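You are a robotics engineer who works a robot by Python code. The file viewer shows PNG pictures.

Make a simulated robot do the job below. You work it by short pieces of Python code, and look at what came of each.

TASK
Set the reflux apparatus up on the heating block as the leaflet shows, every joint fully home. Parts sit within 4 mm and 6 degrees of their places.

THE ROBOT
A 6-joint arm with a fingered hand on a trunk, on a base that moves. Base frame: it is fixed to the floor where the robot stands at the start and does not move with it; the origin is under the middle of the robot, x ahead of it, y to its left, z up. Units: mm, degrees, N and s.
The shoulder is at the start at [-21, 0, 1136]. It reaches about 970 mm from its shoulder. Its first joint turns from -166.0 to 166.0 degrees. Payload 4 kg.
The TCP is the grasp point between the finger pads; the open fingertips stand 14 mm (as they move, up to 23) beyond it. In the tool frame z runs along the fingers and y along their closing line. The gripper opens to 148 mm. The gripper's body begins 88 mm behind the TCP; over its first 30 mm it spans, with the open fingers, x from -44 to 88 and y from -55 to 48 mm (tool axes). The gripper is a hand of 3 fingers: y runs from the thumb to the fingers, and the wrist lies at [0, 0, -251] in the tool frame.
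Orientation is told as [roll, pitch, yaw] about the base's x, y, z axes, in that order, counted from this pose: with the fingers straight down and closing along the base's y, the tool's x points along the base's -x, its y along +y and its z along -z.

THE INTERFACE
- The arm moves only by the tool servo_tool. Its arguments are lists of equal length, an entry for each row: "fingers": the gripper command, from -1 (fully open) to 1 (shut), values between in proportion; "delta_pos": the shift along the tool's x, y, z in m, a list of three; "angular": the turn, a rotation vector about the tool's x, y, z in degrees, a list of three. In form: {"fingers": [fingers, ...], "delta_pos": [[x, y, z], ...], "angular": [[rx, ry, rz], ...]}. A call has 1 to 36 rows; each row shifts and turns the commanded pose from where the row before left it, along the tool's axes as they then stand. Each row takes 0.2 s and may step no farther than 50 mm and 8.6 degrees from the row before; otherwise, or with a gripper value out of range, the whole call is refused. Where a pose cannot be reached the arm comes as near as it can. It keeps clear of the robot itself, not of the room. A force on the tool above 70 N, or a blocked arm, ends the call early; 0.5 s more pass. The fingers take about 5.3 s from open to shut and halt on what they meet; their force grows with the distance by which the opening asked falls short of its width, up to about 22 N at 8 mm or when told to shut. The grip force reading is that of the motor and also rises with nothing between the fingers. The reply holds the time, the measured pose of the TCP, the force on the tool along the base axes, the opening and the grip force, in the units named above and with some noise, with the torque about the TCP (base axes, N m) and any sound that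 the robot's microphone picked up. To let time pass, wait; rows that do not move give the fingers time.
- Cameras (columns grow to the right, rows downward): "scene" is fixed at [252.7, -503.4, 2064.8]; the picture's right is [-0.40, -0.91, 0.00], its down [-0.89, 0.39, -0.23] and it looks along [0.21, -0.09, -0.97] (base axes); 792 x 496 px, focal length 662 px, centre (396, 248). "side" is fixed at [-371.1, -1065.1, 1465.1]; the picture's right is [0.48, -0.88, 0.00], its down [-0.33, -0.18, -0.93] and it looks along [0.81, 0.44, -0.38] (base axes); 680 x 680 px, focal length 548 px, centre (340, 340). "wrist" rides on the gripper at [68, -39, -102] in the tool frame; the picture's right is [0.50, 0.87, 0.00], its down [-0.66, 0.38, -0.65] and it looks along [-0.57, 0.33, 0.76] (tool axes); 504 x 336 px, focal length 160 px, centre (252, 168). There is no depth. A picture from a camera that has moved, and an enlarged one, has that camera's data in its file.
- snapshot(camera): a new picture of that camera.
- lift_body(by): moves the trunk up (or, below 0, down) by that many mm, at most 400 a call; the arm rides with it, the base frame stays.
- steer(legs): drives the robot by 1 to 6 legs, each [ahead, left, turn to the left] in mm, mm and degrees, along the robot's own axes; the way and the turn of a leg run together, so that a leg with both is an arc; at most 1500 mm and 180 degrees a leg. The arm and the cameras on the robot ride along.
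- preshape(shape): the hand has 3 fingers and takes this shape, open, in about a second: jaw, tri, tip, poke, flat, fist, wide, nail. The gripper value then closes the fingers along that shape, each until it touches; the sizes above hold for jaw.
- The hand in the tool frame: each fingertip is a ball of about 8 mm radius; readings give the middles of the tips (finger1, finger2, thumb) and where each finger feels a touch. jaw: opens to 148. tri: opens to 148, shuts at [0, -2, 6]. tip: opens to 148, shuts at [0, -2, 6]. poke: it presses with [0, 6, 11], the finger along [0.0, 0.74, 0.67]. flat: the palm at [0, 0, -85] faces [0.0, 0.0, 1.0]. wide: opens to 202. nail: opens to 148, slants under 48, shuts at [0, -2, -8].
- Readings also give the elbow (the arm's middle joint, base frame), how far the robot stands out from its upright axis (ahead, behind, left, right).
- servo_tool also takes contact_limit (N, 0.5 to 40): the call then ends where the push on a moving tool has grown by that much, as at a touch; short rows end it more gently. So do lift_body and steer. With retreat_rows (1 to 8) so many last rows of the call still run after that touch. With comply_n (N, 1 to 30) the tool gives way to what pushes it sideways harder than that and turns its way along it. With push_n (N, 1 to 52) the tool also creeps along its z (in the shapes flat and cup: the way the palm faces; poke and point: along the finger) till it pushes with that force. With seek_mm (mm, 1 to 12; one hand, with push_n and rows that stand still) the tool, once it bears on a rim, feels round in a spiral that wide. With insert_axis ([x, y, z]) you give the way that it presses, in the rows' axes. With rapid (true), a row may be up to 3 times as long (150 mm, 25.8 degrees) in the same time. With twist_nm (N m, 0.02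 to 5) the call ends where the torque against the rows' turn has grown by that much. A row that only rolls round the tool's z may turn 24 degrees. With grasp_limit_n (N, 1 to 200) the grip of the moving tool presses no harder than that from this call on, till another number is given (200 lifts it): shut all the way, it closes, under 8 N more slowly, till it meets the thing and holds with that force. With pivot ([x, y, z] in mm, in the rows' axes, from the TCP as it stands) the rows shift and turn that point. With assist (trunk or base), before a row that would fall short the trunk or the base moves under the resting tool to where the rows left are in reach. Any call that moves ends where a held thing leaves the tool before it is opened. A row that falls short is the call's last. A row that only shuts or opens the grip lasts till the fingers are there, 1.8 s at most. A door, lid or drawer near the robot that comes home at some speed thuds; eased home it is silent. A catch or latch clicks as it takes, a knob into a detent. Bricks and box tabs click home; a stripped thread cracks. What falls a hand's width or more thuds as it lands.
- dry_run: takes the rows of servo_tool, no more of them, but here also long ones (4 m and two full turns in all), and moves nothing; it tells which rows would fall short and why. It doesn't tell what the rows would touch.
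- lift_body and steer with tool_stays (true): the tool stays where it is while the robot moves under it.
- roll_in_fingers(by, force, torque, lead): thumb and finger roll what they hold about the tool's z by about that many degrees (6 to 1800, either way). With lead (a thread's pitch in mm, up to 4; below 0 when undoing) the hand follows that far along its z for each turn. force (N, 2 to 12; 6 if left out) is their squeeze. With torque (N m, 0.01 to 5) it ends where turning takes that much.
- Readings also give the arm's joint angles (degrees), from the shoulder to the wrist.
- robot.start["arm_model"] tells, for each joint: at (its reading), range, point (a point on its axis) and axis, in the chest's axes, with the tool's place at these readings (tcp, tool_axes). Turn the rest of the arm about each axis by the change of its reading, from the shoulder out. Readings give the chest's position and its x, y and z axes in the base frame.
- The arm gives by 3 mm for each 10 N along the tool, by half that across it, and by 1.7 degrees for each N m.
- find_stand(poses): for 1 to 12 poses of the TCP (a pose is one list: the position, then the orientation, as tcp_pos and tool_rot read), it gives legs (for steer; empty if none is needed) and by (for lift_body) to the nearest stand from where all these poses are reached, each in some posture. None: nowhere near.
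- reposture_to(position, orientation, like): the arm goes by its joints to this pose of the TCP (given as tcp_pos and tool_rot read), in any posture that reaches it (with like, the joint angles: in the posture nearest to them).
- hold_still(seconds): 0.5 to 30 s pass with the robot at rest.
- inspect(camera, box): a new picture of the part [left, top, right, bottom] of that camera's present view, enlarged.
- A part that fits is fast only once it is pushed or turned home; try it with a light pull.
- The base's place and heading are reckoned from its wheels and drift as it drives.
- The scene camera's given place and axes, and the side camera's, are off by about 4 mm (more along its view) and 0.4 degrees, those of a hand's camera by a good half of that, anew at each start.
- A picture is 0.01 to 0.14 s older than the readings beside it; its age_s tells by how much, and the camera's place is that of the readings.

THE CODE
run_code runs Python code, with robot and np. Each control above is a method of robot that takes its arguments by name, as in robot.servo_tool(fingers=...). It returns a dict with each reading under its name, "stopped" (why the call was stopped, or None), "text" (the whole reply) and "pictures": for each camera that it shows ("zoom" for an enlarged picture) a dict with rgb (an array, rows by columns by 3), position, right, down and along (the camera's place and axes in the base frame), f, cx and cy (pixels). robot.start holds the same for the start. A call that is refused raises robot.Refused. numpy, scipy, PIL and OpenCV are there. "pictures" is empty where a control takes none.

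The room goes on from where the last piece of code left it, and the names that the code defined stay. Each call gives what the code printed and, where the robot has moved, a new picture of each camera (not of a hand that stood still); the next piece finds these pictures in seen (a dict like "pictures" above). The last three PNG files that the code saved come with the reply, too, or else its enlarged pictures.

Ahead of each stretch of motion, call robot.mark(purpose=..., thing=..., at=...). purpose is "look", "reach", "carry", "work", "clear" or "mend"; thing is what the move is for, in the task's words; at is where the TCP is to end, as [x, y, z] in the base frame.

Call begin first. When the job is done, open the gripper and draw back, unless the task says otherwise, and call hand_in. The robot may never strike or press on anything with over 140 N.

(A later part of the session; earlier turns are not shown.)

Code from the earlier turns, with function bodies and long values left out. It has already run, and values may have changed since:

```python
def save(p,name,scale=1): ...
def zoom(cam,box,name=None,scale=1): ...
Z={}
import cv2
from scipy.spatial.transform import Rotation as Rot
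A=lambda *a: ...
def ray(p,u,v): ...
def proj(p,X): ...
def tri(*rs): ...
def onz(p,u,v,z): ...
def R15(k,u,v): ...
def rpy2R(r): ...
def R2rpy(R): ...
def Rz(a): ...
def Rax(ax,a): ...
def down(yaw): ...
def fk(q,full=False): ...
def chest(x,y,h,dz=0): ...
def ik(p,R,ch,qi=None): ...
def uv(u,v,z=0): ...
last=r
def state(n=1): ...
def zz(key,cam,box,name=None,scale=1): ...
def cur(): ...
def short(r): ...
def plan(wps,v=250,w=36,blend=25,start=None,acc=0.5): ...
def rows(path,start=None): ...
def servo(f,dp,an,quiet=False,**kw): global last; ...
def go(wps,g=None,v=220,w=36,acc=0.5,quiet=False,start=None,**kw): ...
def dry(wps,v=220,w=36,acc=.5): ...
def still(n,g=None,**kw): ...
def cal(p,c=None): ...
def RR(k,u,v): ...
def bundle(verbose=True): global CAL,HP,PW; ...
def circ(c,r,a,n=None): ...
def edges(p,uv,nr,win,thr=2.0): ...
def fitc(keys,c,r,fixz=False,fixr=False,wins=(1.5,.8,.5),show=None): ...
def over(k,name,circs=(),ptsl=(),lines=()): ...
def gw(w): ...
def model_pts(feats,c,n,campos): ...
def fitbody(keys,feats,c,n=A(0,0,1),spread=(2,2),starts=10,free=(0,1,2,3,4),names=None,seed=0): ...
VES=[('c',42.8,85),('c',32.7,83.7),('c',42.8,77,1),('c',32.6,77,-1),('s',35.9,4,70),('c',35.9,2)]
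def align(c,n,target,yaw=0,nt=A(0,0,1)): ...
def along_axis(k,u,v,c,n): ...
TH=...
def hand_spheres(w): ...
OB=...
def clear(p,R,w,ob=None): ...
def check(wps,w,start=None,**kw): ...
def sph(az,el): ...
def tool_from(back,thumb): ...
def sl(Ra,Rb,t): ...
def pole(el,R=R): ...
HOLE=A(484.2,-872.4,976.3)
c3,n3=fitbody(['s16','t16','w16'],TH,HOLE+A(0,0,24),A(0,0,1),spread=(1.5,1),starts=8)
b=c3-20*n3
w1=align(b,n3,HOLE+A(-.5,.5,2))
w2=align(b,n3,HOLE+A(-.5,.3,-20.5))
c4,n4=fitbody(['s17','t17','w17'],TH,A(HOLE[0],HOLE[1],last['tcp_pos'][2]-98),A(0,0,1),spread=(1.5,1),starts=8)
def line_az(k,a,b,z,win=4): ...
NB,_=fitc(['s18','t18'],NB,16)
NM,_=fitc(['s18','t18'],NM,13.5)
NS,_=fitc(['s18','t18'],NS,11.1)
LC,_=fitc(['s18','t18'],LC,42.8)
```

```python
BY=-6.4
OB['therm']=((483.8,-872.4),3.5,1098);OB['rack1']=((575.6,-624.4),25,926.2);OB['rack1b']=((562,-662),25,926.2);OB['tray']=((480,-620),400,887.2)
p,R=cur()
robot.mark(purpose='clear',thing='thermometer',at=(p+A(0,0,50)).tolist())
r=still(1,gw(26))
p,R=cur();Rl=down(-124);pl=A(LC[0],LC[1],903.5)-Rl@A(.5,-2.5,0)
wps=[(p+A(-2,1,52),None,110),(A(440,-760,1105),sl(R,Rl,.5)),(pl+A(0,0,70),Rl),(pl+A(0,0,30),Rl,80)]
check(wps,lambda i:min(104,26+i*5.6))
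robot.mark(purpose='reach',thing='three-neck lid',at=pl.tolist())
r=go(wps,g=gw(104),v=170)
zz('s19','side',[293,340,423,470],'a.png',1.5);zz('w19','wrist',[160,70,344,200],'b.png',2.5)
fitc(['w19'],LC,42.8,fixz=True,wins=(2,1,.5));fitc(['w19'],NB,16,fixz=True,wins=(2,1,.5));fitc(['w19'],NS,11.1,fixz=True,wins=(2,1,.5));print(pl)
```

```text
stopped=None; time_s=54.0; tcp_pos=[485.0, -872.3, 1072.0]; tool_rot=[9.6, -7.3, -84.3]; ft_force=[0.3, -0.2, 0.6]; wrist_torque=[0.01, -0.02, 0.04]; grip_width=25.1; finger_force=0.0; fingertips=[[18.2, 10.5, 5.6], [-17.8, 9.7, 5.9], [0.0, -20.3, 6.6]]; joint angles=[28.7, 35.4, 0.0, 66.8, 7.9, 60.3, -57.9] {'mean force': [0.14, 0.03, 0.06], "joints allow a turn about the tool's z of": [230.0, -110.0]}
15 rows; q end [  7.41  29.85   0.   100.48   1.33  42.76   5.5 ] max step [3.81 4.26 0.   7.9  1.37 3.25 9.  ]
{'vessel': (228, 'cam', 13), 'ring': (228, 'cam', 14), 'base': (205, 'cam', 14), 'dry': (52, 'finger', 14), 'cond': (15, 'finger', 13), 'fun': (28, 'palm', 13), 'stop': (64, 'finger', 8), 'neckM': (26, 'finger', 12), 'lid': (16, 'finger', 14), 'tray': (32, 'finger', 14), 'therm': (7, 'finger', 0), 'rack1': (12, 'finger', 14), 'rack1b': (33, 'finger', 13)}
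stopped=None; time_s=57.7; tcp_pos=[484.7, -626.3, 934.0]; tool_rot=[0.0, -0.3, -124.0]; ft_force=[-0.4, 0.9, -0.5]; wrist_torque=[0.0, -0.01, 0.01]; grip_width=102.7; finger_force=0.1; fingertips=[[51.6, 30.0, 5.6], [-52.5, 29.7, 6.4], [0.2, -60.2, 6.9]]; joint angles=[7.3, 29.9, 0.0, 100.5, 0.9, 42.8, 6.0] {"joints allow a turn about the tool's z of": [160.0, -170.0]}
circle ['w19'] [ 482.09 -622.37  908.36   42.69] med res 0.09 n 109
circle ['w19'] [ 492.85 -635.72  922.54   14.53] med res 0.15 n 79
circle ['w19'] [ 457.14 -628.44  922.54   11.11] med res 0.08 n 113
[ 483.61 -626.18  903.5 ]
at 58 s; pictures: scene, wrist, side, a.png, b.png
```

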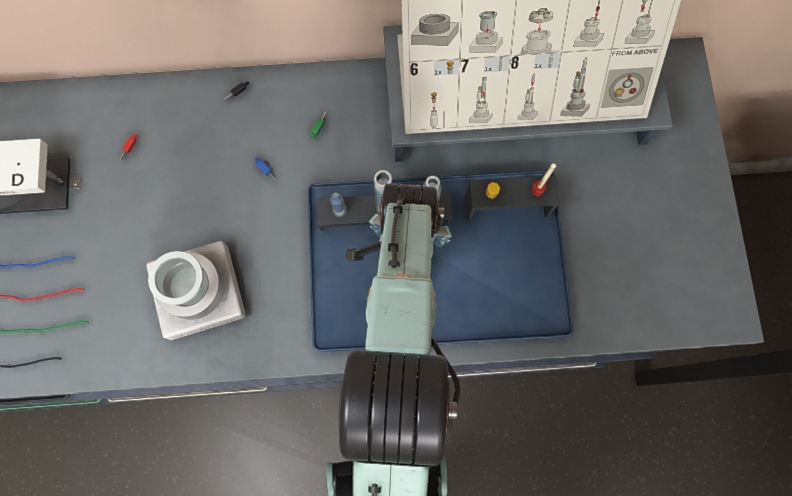

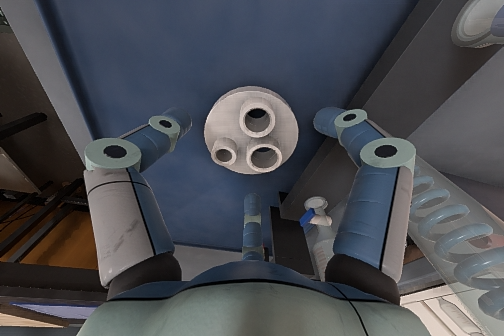

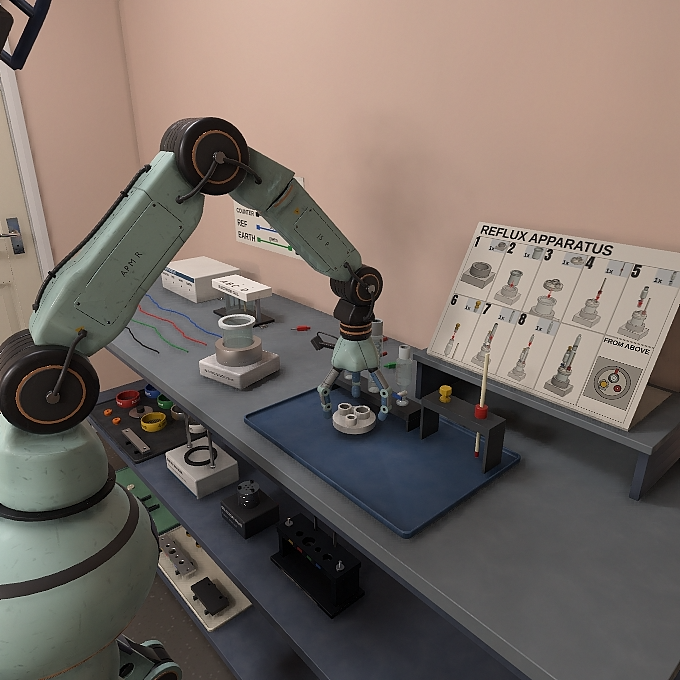

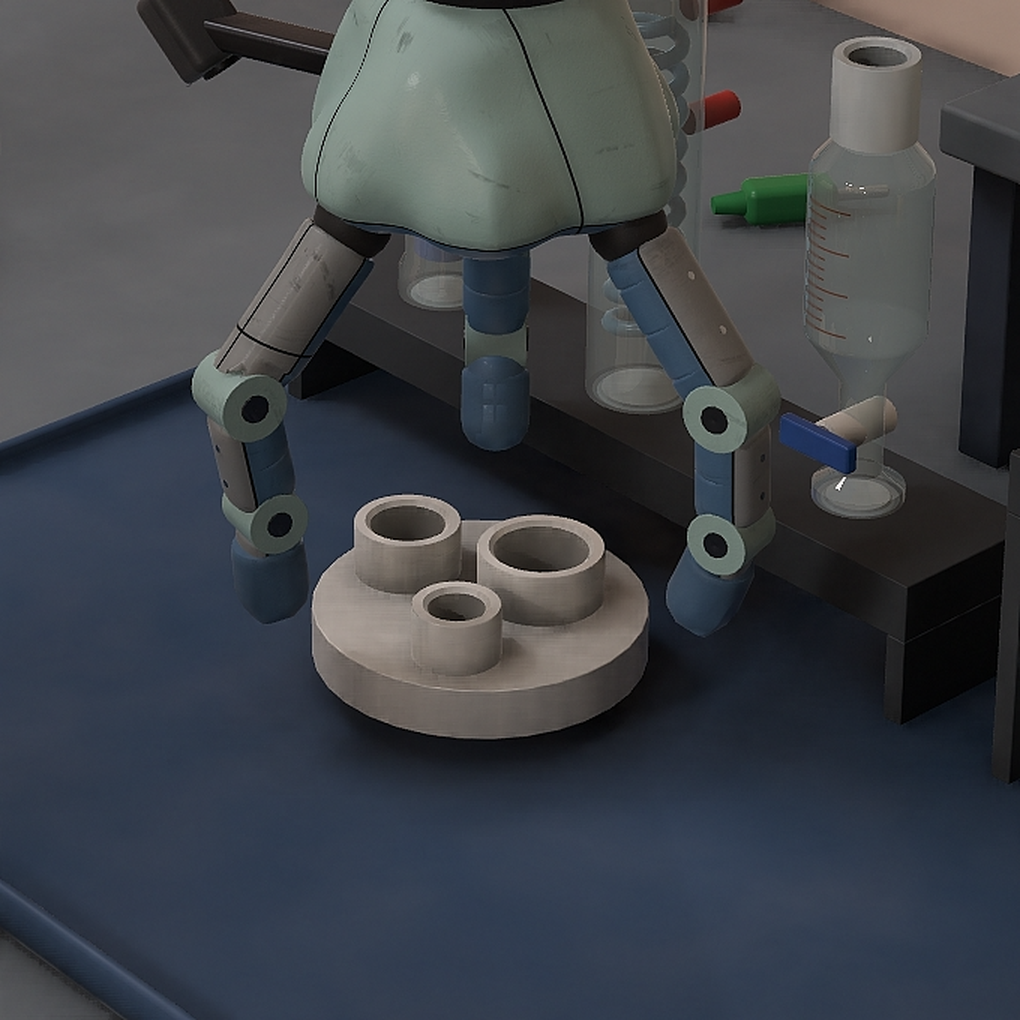

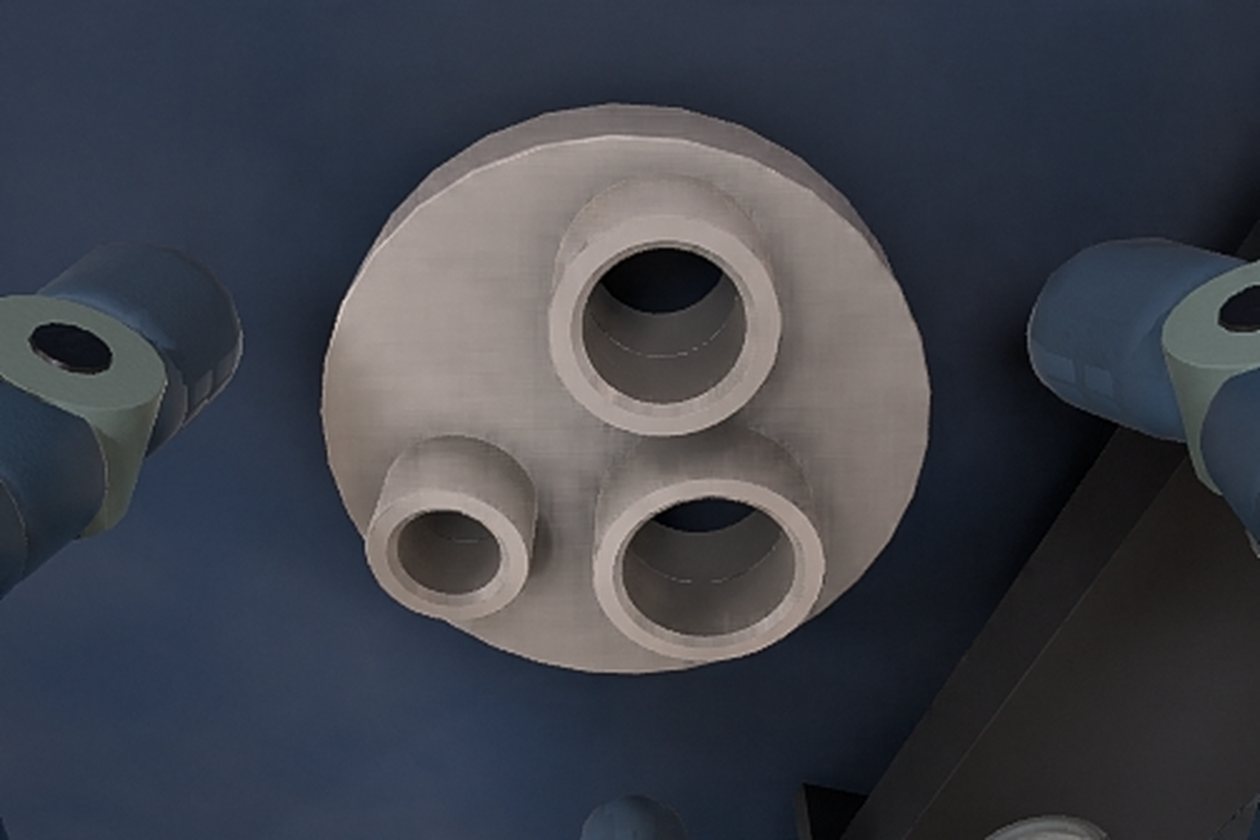

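```python
pl=A(482.0,-622.8,903.3)-Rl@A(.5,-2.5,0)
r=go([(pl,Rl)],v=25,acc=.3,g=gw(98),contact_limit=4)
zz('s20','side',[298,355,408,465],None,1.5)
r=still(5,1,grasp_limit_n=14)
zz('s21','side',[298,355,408,465],'a.png',1.5);zz('w21','wrist',[150,80,354,216],'b.png',2.5)
p,R=cur()
LID=[('c',42.75,0),('c',42.75,-14,1),('s',42.75,-13,-1)]
c,n=fitbody(['w21'],LID,A(482,-622.8,908.3),spread=(1.5,1),starts=5);print(R.T@(c-p))
c,n=fitbody(['s21'],LID,LC,spread=(1.5,1),starts=5,free=(0,1,3,4))
```

```text
stopped=None; time_s=59.6; tcp_pos=[481.8, -624.6, 903.9]; tool_rot=[-0.3, 0.2, -124.0]; ft_force=[0.0, -0.7, -1.1]; wrist_torque=[0.0, 0.01, -0.05]; grip_width=96.9; finger_force=0.0; fingertips=[[48.6, 28.0, 5.7], [-48.2, 28.4, 6.0], [0.3, -57.3, 6.2]]; joint angles=[7.4, 32.7, 0.0, 101.5, 1.7, 39.0, 5.1] {"joints allow a turn about the tool's z of": [160.0, -170.0]}
stopped=None; time_s=61.6; tcp_pos=[481.9, -624.7, 903.7]; tool_rot=[-0.3, 0.2, -124.0]; ft_force=[-0.7, 0.6, 0.3]; wrist_torque=[0.0, 0.0, -0.01]; grip_width=79.6; finger_force=14.6; fingertips=[[41.5, 23.8, 6.4], [-41.5, 24.4, 5.7], [0.1, -47.8, 6.3]]; joint angles=[7.4, 32.8, 0.0, 101.5, 1.7, 39.0, 5.1] {'mean force': [0.14, -0.04, 0.02], 'touch': [[37.4, 21.3, 6.1], [-37.3, 20.4, 6.1], [0.1, -42.0, 6.5]], "joints allow a turn about the tool's z of": [160.0, -170.0]}
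body ['w21'] [ 480.89 -623.86  907.24] axis(deg) [-0.03  0.28] scores [0.642, 0.642, 0.642, 0.642]
[ 0.15 -1.33 -3.53]
body ['s21'] [ 481.69 -624.58  908.36] axis(deg) [-0.34 -0.09] scores [0.466, 0.466, 0.466, 0.466]
at 62 s; pictures: scene, wrist, side, a.png, b.png
```

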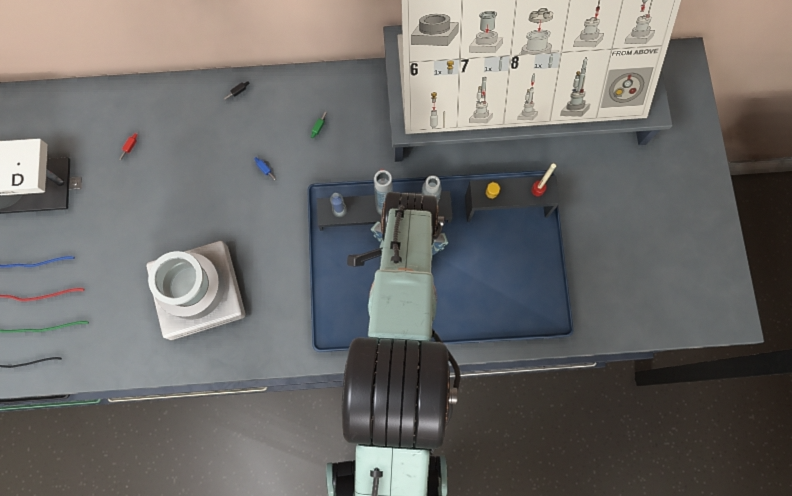

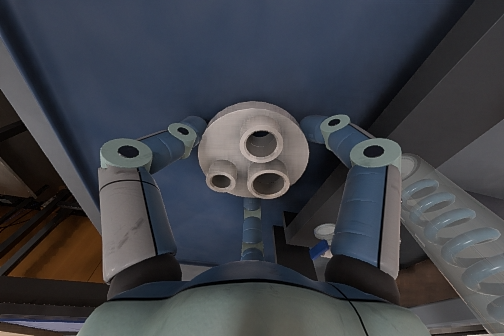

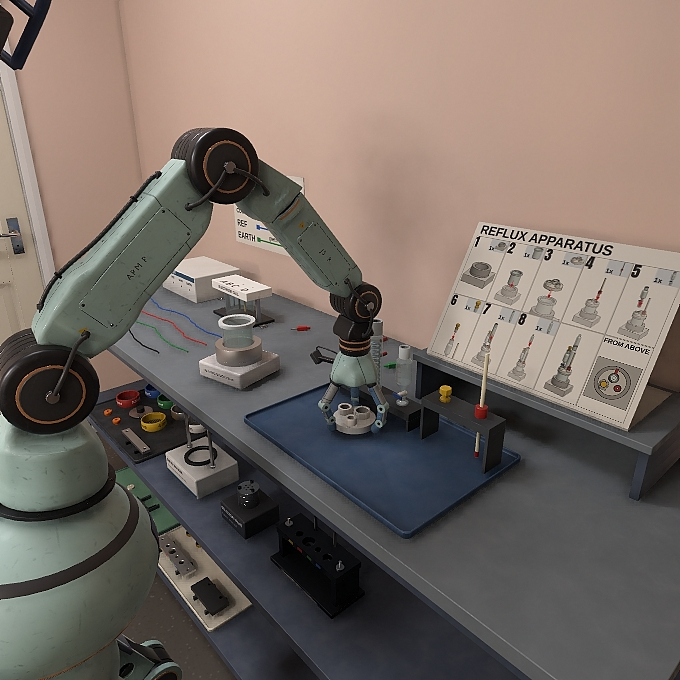

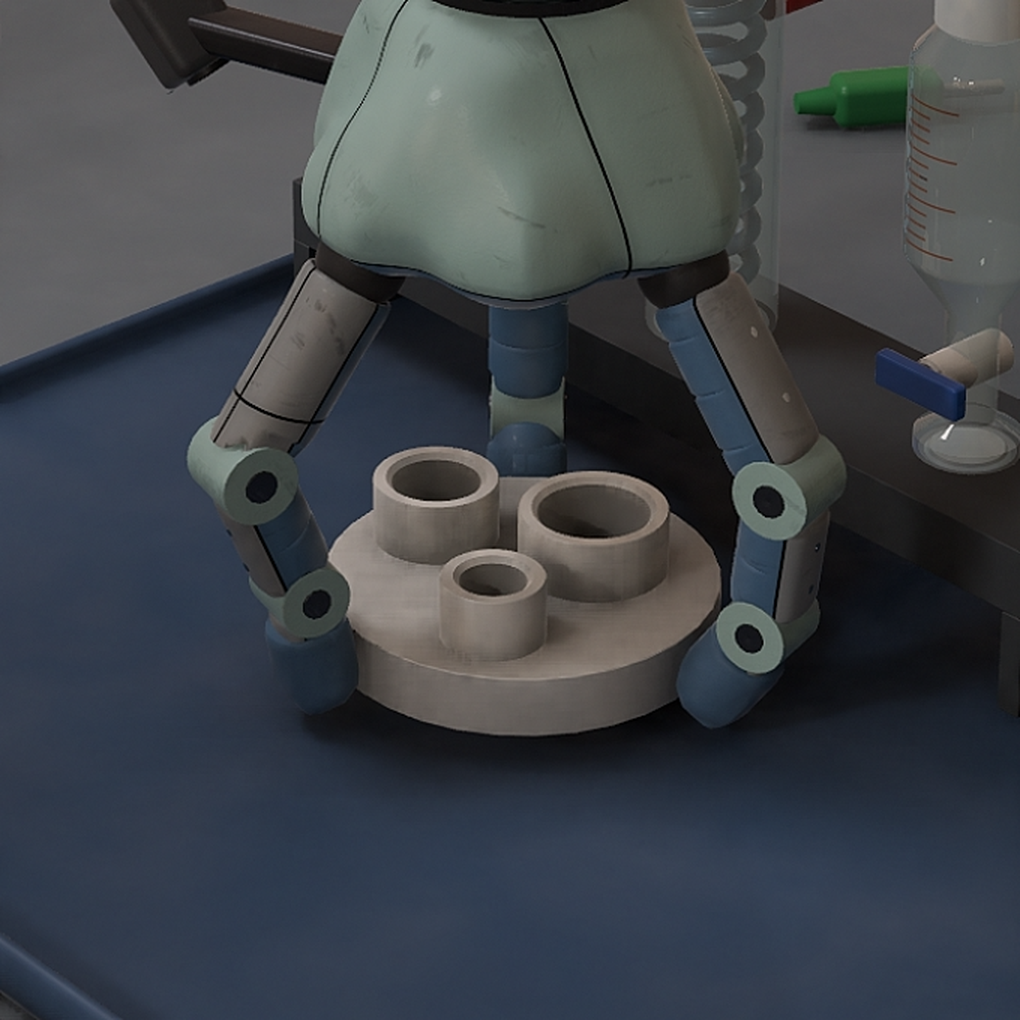

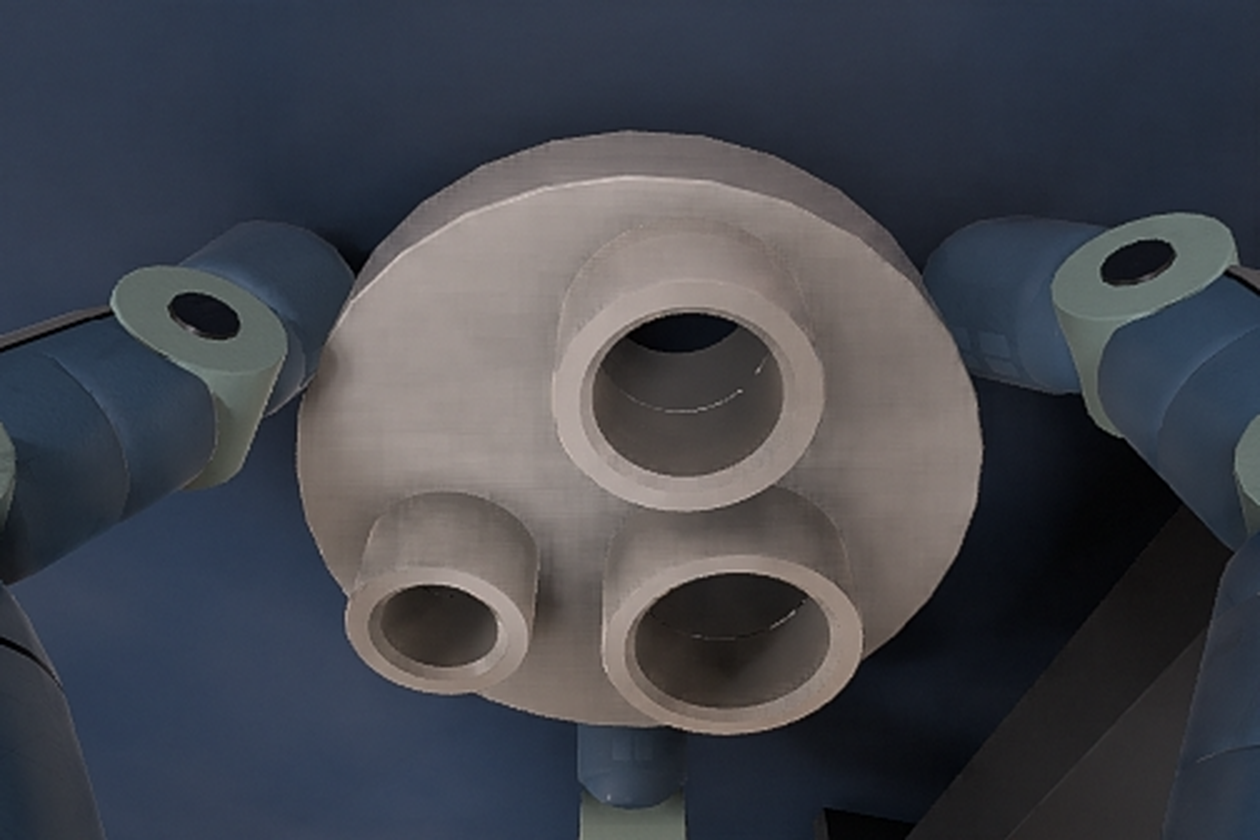

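```python
zz('s22','side',[186,285,286,385],None,1.5);zz('t22','scene',[120,238,252,321],None,1.5)
vb,vn=fitbody(['s22','t22'],VES[:5],A(577.5,-262,933.6),spread=(.7,.5),starts=4);VT=vb+85*vn;print(VT)
fitc(['s22','t22'],VT,42.75)
robot.mark(purpose='carry',thing='three-neck lid',at=[578.5,-262,1029])
p,R=cur()
r=go([(p+A(-2,1,18),R)],v=30,acc=.4)
zz('w23','wrist',[150,80,354,216],'b.png',2.5);p,R=cur()
c,n=fitbody(['w23'],LID,p+R@A(.15,-1.3,-3.5),spread=(1.5,1),starts=5);print(R.T@(c-p))
```

```text
body ['s22', 't22'] [ 577.68 -262.95  934.49] axis(deg) [-0.02  0.14] scores [0.506, 0.505, 0.505, 0.503]
[ 577.65 -262.75 1019.48]
circle ['s22', 't22'] [ 577.67 -262.64 1019.27   42.71] med res 0.04 n 235
stopped=None; time_s=63.3; tcp_pos=[479.5, -624.9, 921.5]; tool_rot=[-0.2, 0.2, -124.0]; ft_force=[0.4, -0.1, -2.0]; wrist_torque=[0.01, 0.0, -0.02]; grip_width=79.6; finger_force=14.1; fingertips=[[41.5, 23.8, 6.4], [-41.5, 24.4, 5.7], [-0.6, -46.9, 6.2]]; joint angles=[7.4, 30.7, 0.0, 101.6, 1.7, 40.9, 5.2] {'touch': [[38.9, 21.5, 5.4], [-37.1, 22.9, 6.0], [-0.2, -41.8, 5.6]], "joints allow a turn about the tool's z of": [160.0, -170.0]}
body ['w23'] [ 481.35 -622.36  925.43] axis(deg) [0.31 0.42] scores [0.643, 0.643, 0.643, 0.643]
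[ 3.15  0.1  -3.92]
at 63 s; pictures: scene, wrist, side, b.png
```

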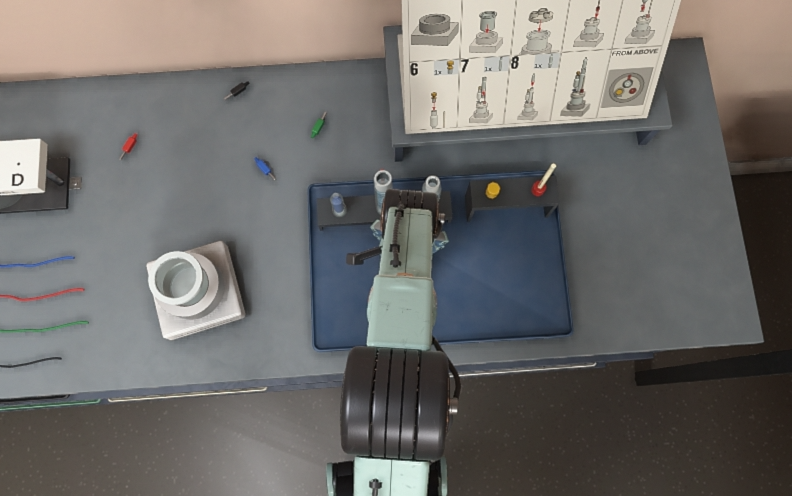

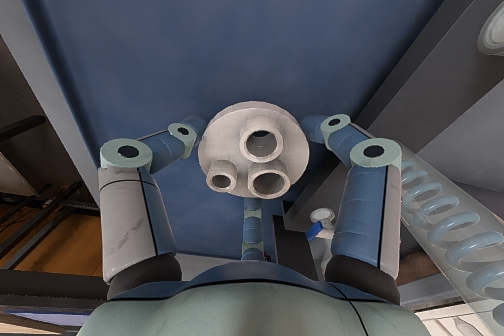

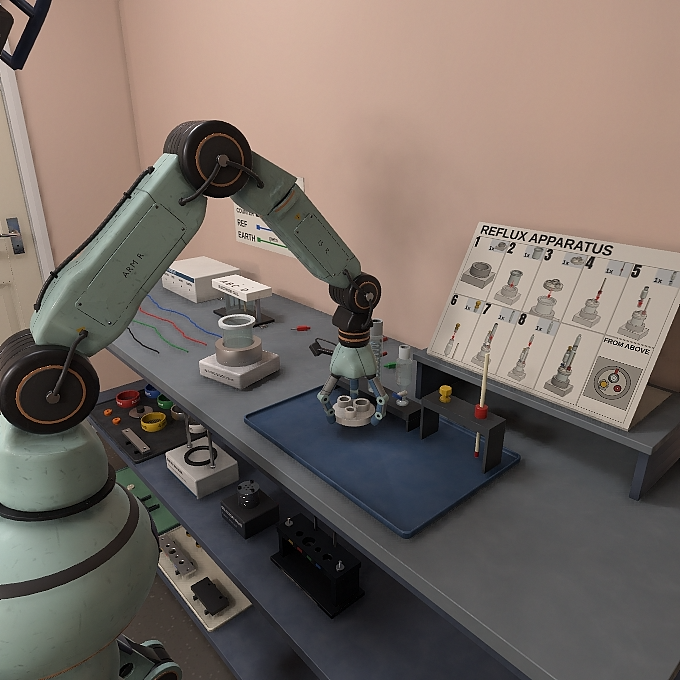

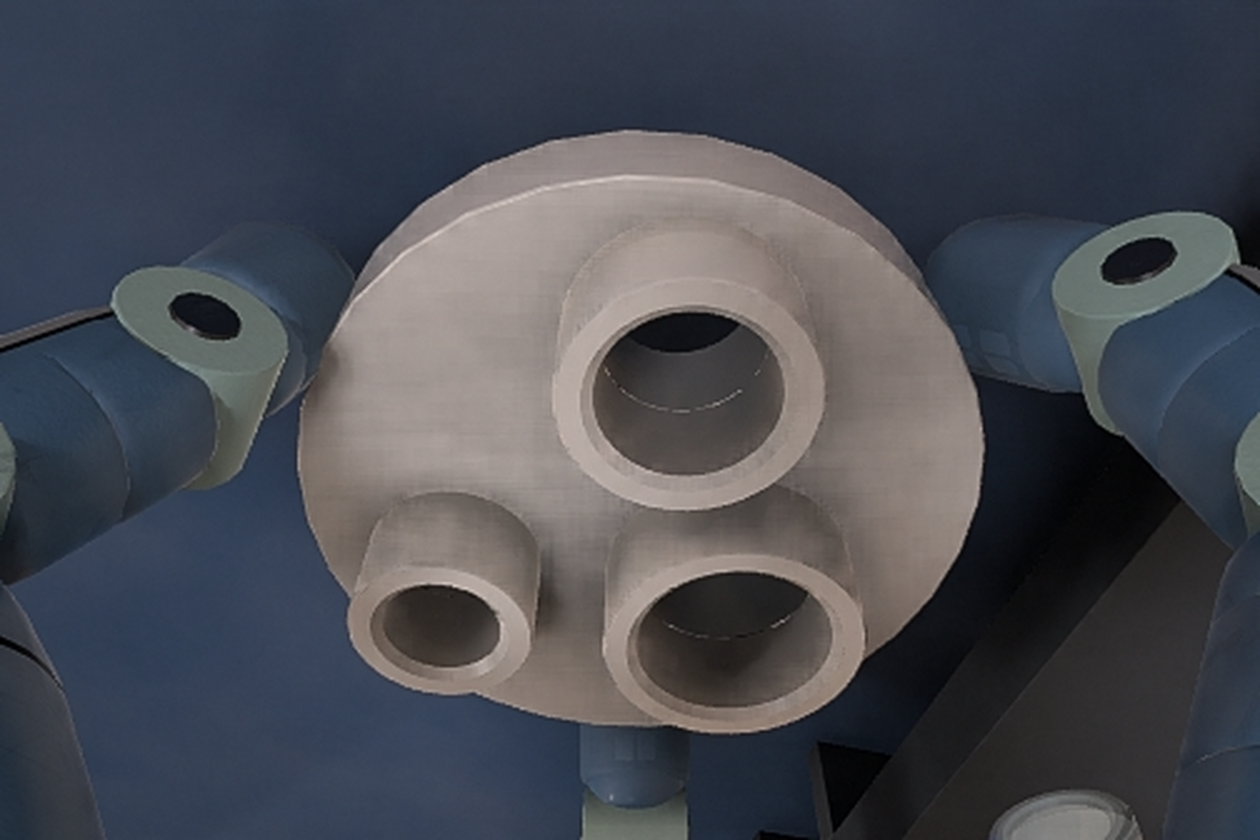

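```python
def mount(p,tcp,R):
    M=np.array([p['right'],p['down'],p['along']]).T;return R.T@(np.array(p['position'])-tcp),R.T@M
print(last['pictures'].keys())
m0=mount(robot.start['pictures']['wrist'],np.array(robot.start['tcp_pos']),rpy2R(robot.start['tool_rot']));print(m0[0])
if 'wrist' in last['pictures']: print(mount(last['pictures']['wrist'],*cur())[0])
Ms=[]
for k in Z:
    if Z[k]['cam']=='wrist' and 'tcp' in Z[k]:
        t,M=mount(Z[k],Z[k]['tcp'],Z[k]['R']);Ms.append((t,M));print(k,t,np.degrees(Rot.from_matrix(m0[1].T@M).as_rotvec()))
print(np.mean([m[0] for m in Ms],0))
with np.printoptions(precision=4):
  for i in range(2):
    p=robot.snapshot(camera='wrist')['pictures']['wrist'];print(p['position'],p['along'],p['age_s'])
```

```text
dict_keys([])
[  67.4  -40.7 -101.9]
w1 [  67.98  -39.46 -102.8 ] [0.01 0.03 0.11]
w1f [  67.98  -39.46 -102.8 ] [0.01 0.03 0.11]
w2 [  66.99  -37.3  -102.85] [0.01 0.02 0.08]
w2a [  66.99  -37.3  -102.85] [0.01 0.02 0.08]
w2b [  66.99  -37.3  -102.85] [0.01 0.02 0.08]
w3 [  68.07  -37.78 -103.1 ] [-0.03 -0.08  0.04]
w4 [  69.65  -38.33 -102.02] [0.03 0.02 0.07]
w5 [  68.    -38.54 -102.55] [0.06 0.04 0.09]
w8 [  68.56  -39.05 -101.62] [-0.01 -0.02 -0.02]
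w9 [  67.47  -38.63 -100.13] [-0.01  0.1   0.02]
w10 [  69.1   -39.09 -101.42] [ 0.03  0.09 -0.02]
w11 [  66.29  -39.89 -100.87] [ 0.04  0.11 -0.09]
w12 [  67.65  -39.4  -101.03] [0.14 0.01 0.02]
w13 [  68.    -38.64 -101.31] [ 0.01  0.05 -0.07]
w14 [  67.83  -38.04 -101.21] [0.07 0.01 0.03]
w15 [  70.47  -38.02 -100.68] [-0.02  0.08  0.08]
w16 [  68.77  -39.21 -101.14] [ 0.04  0.03 -0.07]
w17 [  67.87  -39.56 -101.91] [-0.    0.03 -0.06]
w19 [  68.09  -39.89 -102.36] [-0.05  0.01  0.02]
w21 [  67.26  -39.75 -101.36] [-0.1   0.13  0.07]
w23 [  70.29  -38.12 -101.72] [-0.11 -0.05  0.04]
[  68.11  -38.7  -101.84]
[ 487.3 -545.8 1023.6] [-0.0478 -0.6502 -0.7583] 0.031
[ 487.3 -545.8 1023.6] [-0.0478 -0.6502 -0.7583] 0.031
at 63 s; pictures: none, as the robot has not moved
```

```python
VT=A(577.7,-262.7,1019.3)
p,R=cur();c=p+R@A(.6,-.6,-3.9);n=A(0,0,1);yw=BY+47.15
wps=[align(c,n,A(478,-585,985),yw*.2),align(c,n,A(520,-410,1066),yw*.8),align(c,n,VT+A(-8,-20,42),yw),(*align(c,n,VT+A(0,0,27),yw),60)]
check(wps,80)
r=go(wps,v=150,acc=.7)
zz('s24','side',[186,270,286,370],'a.png',1.5);zz('w24','wrist',[150,70,354,216],'b.png',2.5);zz('t24','scene',[120,225,252,315],'c.png',1.5)
```

```text
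13 rows; q end [-34.07  28.97   0.    83.03  -4.15  62.45   8.88] max step [5.56 3.92 0.   4.64 0.83 3.02 1.94]
{'vessel': (9, 'finger', 12), 'ring': (65, 'finger', 12), 'base': (105, 'finger', 12), 'dry': (49, 'finger', 1), 'cond': (25, 'finger', 0), 'fun': (36, 'palm', 0), 'stop': (98, 'finger', 0), 'neckM': (12, 'finger', 0), 'lid': (7, 'finger', 0), 'tray': (28, 'finger', 0), 'therm': (176, 'finger', 0), 'rack1': (24, 'finger', 0), 'rack1b': (43, 'finger', 0)}
stopped=None; time_s=67.5; tcp_pos=[578.0, -261.1, 1043.4]; tool_rot=[-0.1, 0.1, -83.3]; ft_force=[0.2, -0.1, -2.3]; wrist_torque=[-0.01, 0.03, -0.02]; grip_width=79.5; finger_force=14.0; fingertips=[[41.5, 23.8, 6.4], [-41.5, 24.4, 5.7], [-0.6, -46.9, 6.2]]; joint angles=[-34.3, 28.9, 0.0, 83.3, -4.4, 62.2, 9.3] {'touch': [[36.6, 22.2, 5.9], [-37.1, 22.1, 5.7], [-0.8, -41.7, 6.1]], "joints allow a turn about the tool's z of": [160.0, -180.0]}
at 68 s; pictures: scene, wrist, side, a.png, b.png, c.png
```

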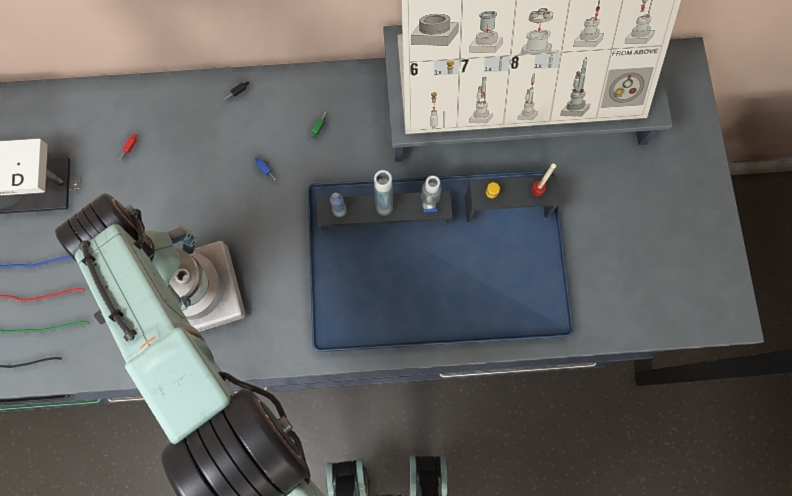

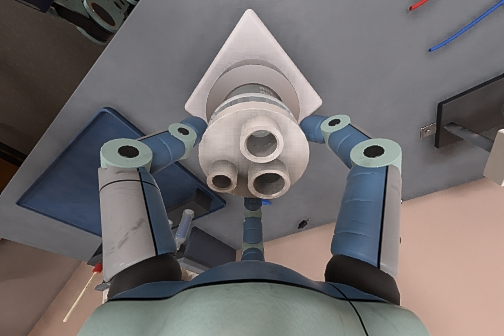

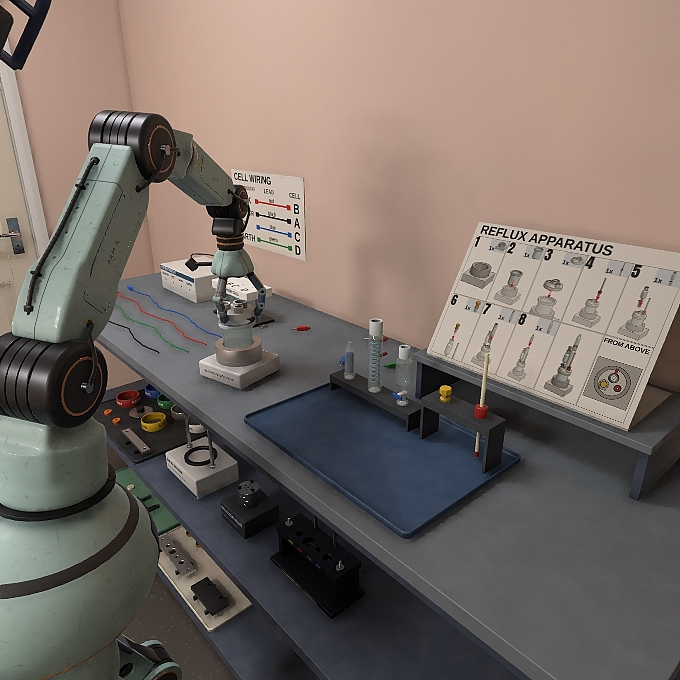

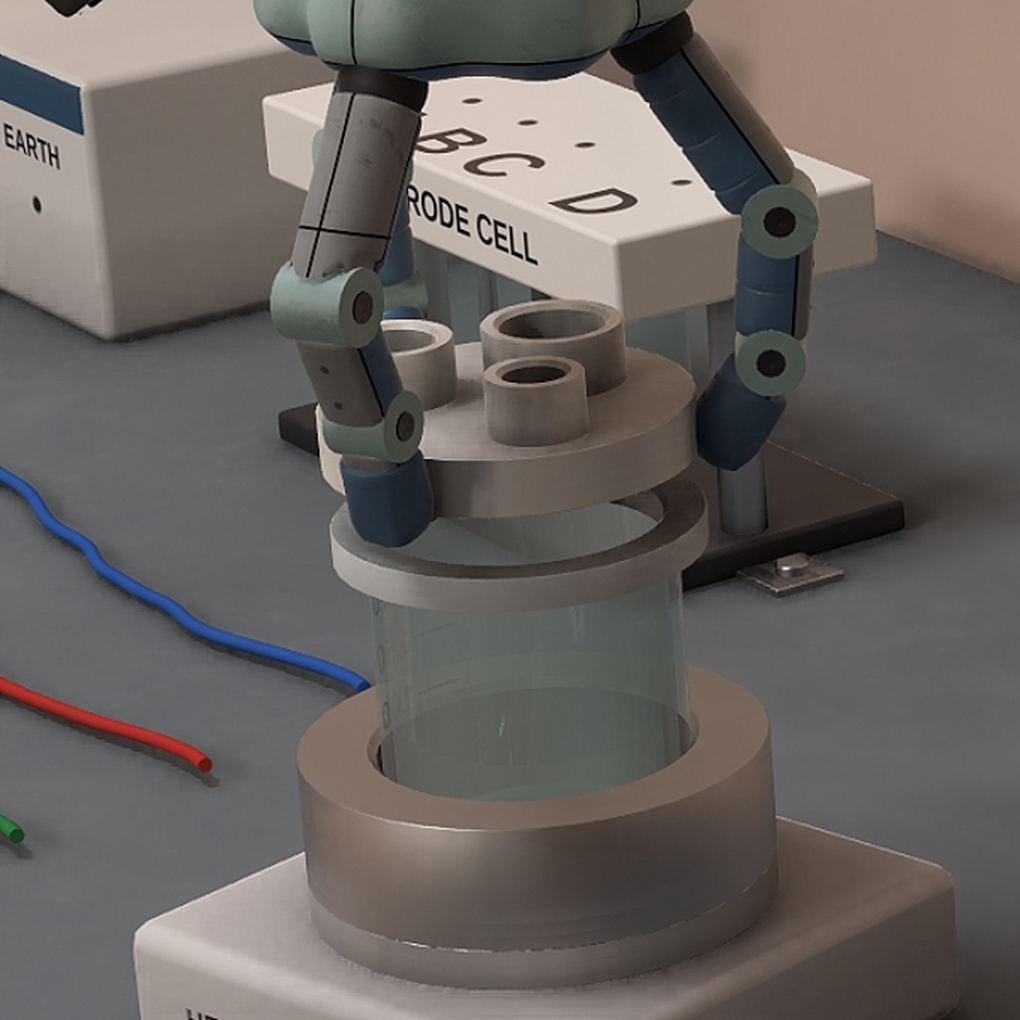

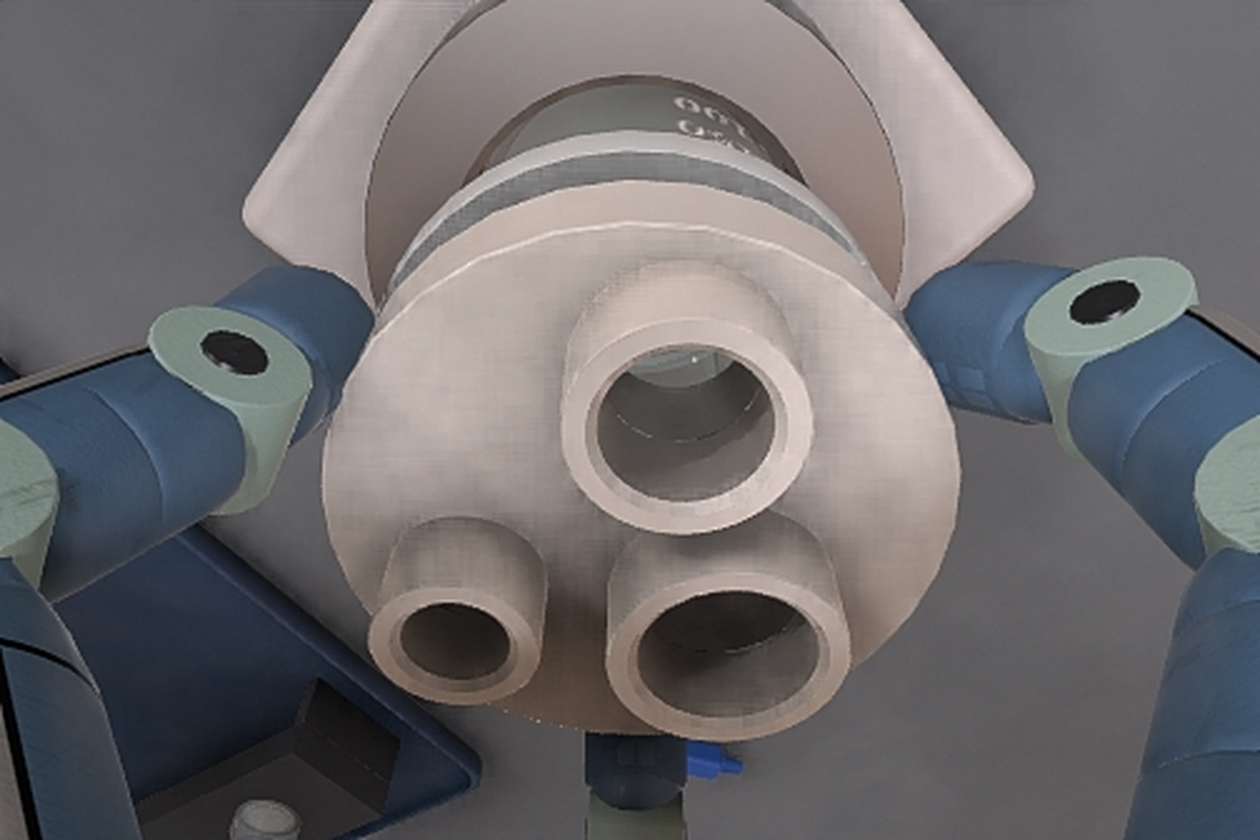

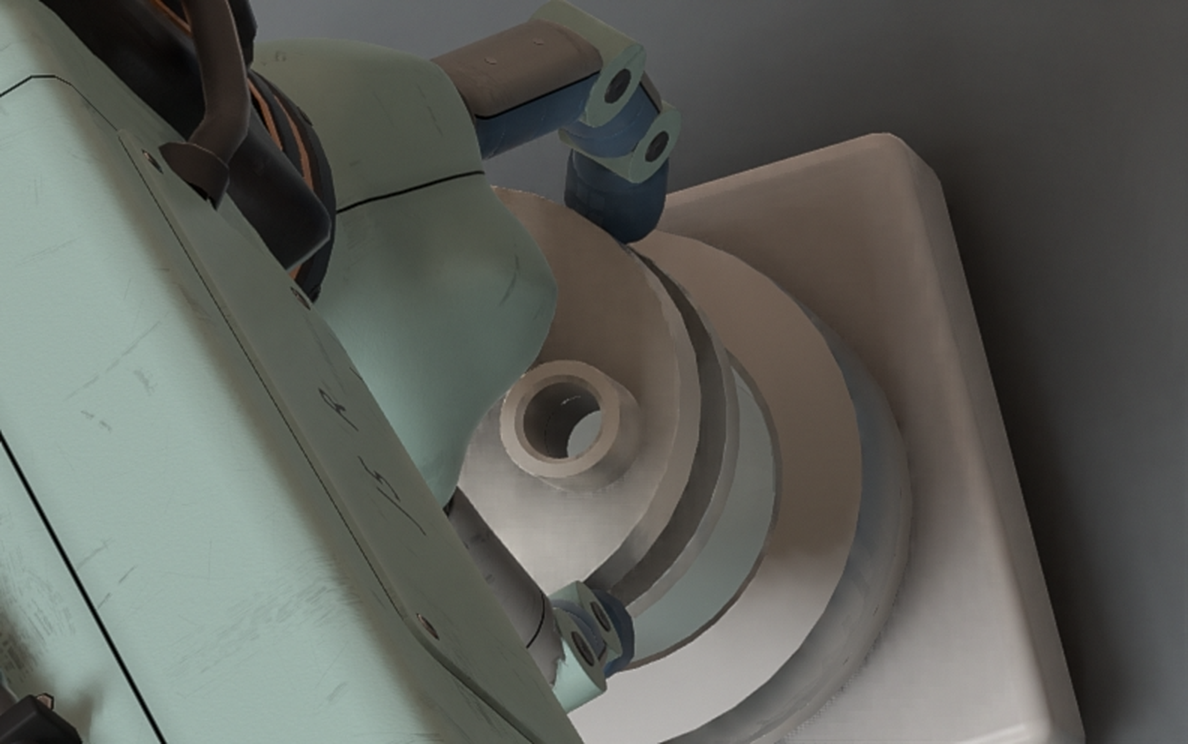

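```python
c,n=fitbody(['s24','t24'],LID,VT+A(0,1,28),spread=(1.2,.7),starts=8,names=['a.png','c.png']);print(c-VT)
cw,nw=fitbody(['w24'],LID,VT+A(0,1,28),spread=(1.2,.7),starts=5)
vw,_=fitbody(['w24'],[('c',42.75,0,1),('c',42.75,-8,1),('c',54.65,-56)],VT,spread=(1.,.7),starts=5,free=(0,1,2));print(cw-vw)
def necks(c,yaw): return [c+A(0,0,14.2)+r_*sph(yaw+a,0) for r_,a in((16,0),(25.3,122.2),(25.73,-118.95))]
N=[fitc(['w24'],q,r_,fixz=True,fixr=True,wins=(1,.6,.4))[0] for q,r_ in zip(necks(cw,BY),(16.05,13.53,11.1))]
def lidyaw(N):
    M=np.array(necks(A(0,0,0),0))[:,:2];M=M-M.mean(0);Q=np.array(N)[:,:2];Q=Q-Q.mean(0)
    return np.degrees(np.arctan2((M[:,0]*Q[:,1]-M[:,1]*Q[:,0]).sum(),(M*Q).sum()))
print(lidyaw(N))
ns,_=fitc(['s24','t24'],necks(c,BY)[2],11.1);d=ns-c;print(np.degrees(np.arctan2(d[1],d[0]))+118.95,np.hypot(*d[:2]))
```

```text
body ['s24', 't24'] [ 577.85 -261.73 1047.51] axis(deg) [-0.09  0.01] scores [0.335, 0.335, 0.335, 0.335]
[ 0.15  0.97 28.21]
body ['w24'] [ 577.57 -260.43 1047.37] axis(deg) [-0.68  0.53] scores [0.572, 0.568, 0.559, 0.552]
body ['w24'] [ 577.13 -261.25 1021.24] axis(deg) [0. 0.] scores [0.41, 0.41, 0.409, 0.409]
[ 0.44  0.83 26.14]
circle ['w24'] [ 593.54 -262.22 1061.57   16.05] med res 0.09 n 113
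circle ['w24'] [ 566.61 -237.59 1061.57   13.53] med res 0.06 n 109
circle ['w24'] [ 562.8  -281.57 1061.57   11.1 ] med res 0.08 n 116
-6.304760085100718
circle ['s24', 't24'] [ 563.08 -282.61 1061.45   11.12] med res 0.08 n 231
-6.330866602567184 25.575156145967583
at 68 s; pictures: a.png, c.png
```

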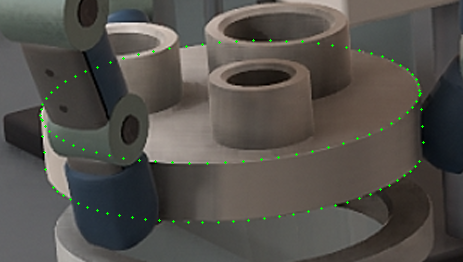

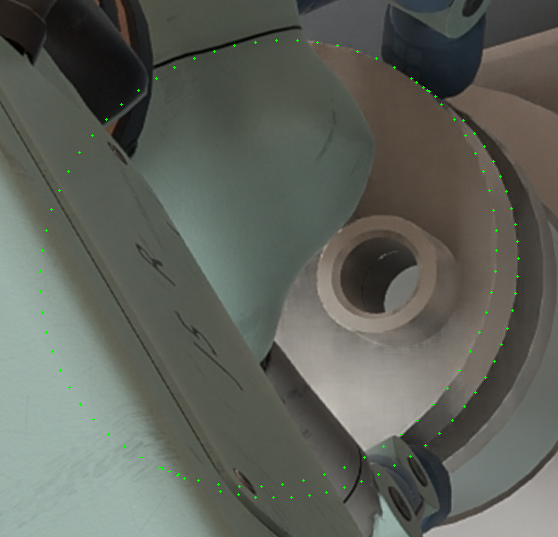

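```python
p,R=cur()
r=go([(p+A(-.2,-1,-5),R,15),(p+A(-.2,-1,-17),R,12)],acc=.2,contact_limit=6)
zz('s25','side',[186,270,286,370],'a.png',1.5);zz('w25','wrist',[150,70,354,216],'b.png',2.5);zz('t25','scene',[120,225,252,315],None,1.5)
c,n=fitbody(['s25','t25'],LID,VT+A(0,0,14.5),spread=(1.2,.7),starts=8);print(c-VT)
```

```text
stopped=None; time_s=69.3; tcp_pos=[578.3, -263.4, 1028.2]; tool_rot=[0.0, 0.1, -83.3]; ft_force=[-0.4, 0.0, 3.8]; wrist_torque=[0.01, 0.04, 0.0]; grip_width=79.3; finger_force=14.0; fingertips=[[42.3, 25.3, 4.6], [-41.5, 24.4, 5.7], [-0.6, -46.9, 6.2]]; joint angles=[-34.0, 29.8, 0.0, 84.3, -4.4, 60.2, 9.2] {'touch': [[36.6, 22.3, 5.8], [-36.9, 21.7, 5.7], [0.6, -42.3, 6.4]], "joints allow a turn about the tool's z of": [160.0, -180.0]}
body ['s25', 't25'] [ 577.92 -263.06 1033.15] axis(deg) [-0.31 -0.05] scores [0.275, 0.275, 0.275, 0.275]
[ 0.22 -0.36 13.85]
at 69 s; pictures: scene, wrist, side, a.png, b.png
```

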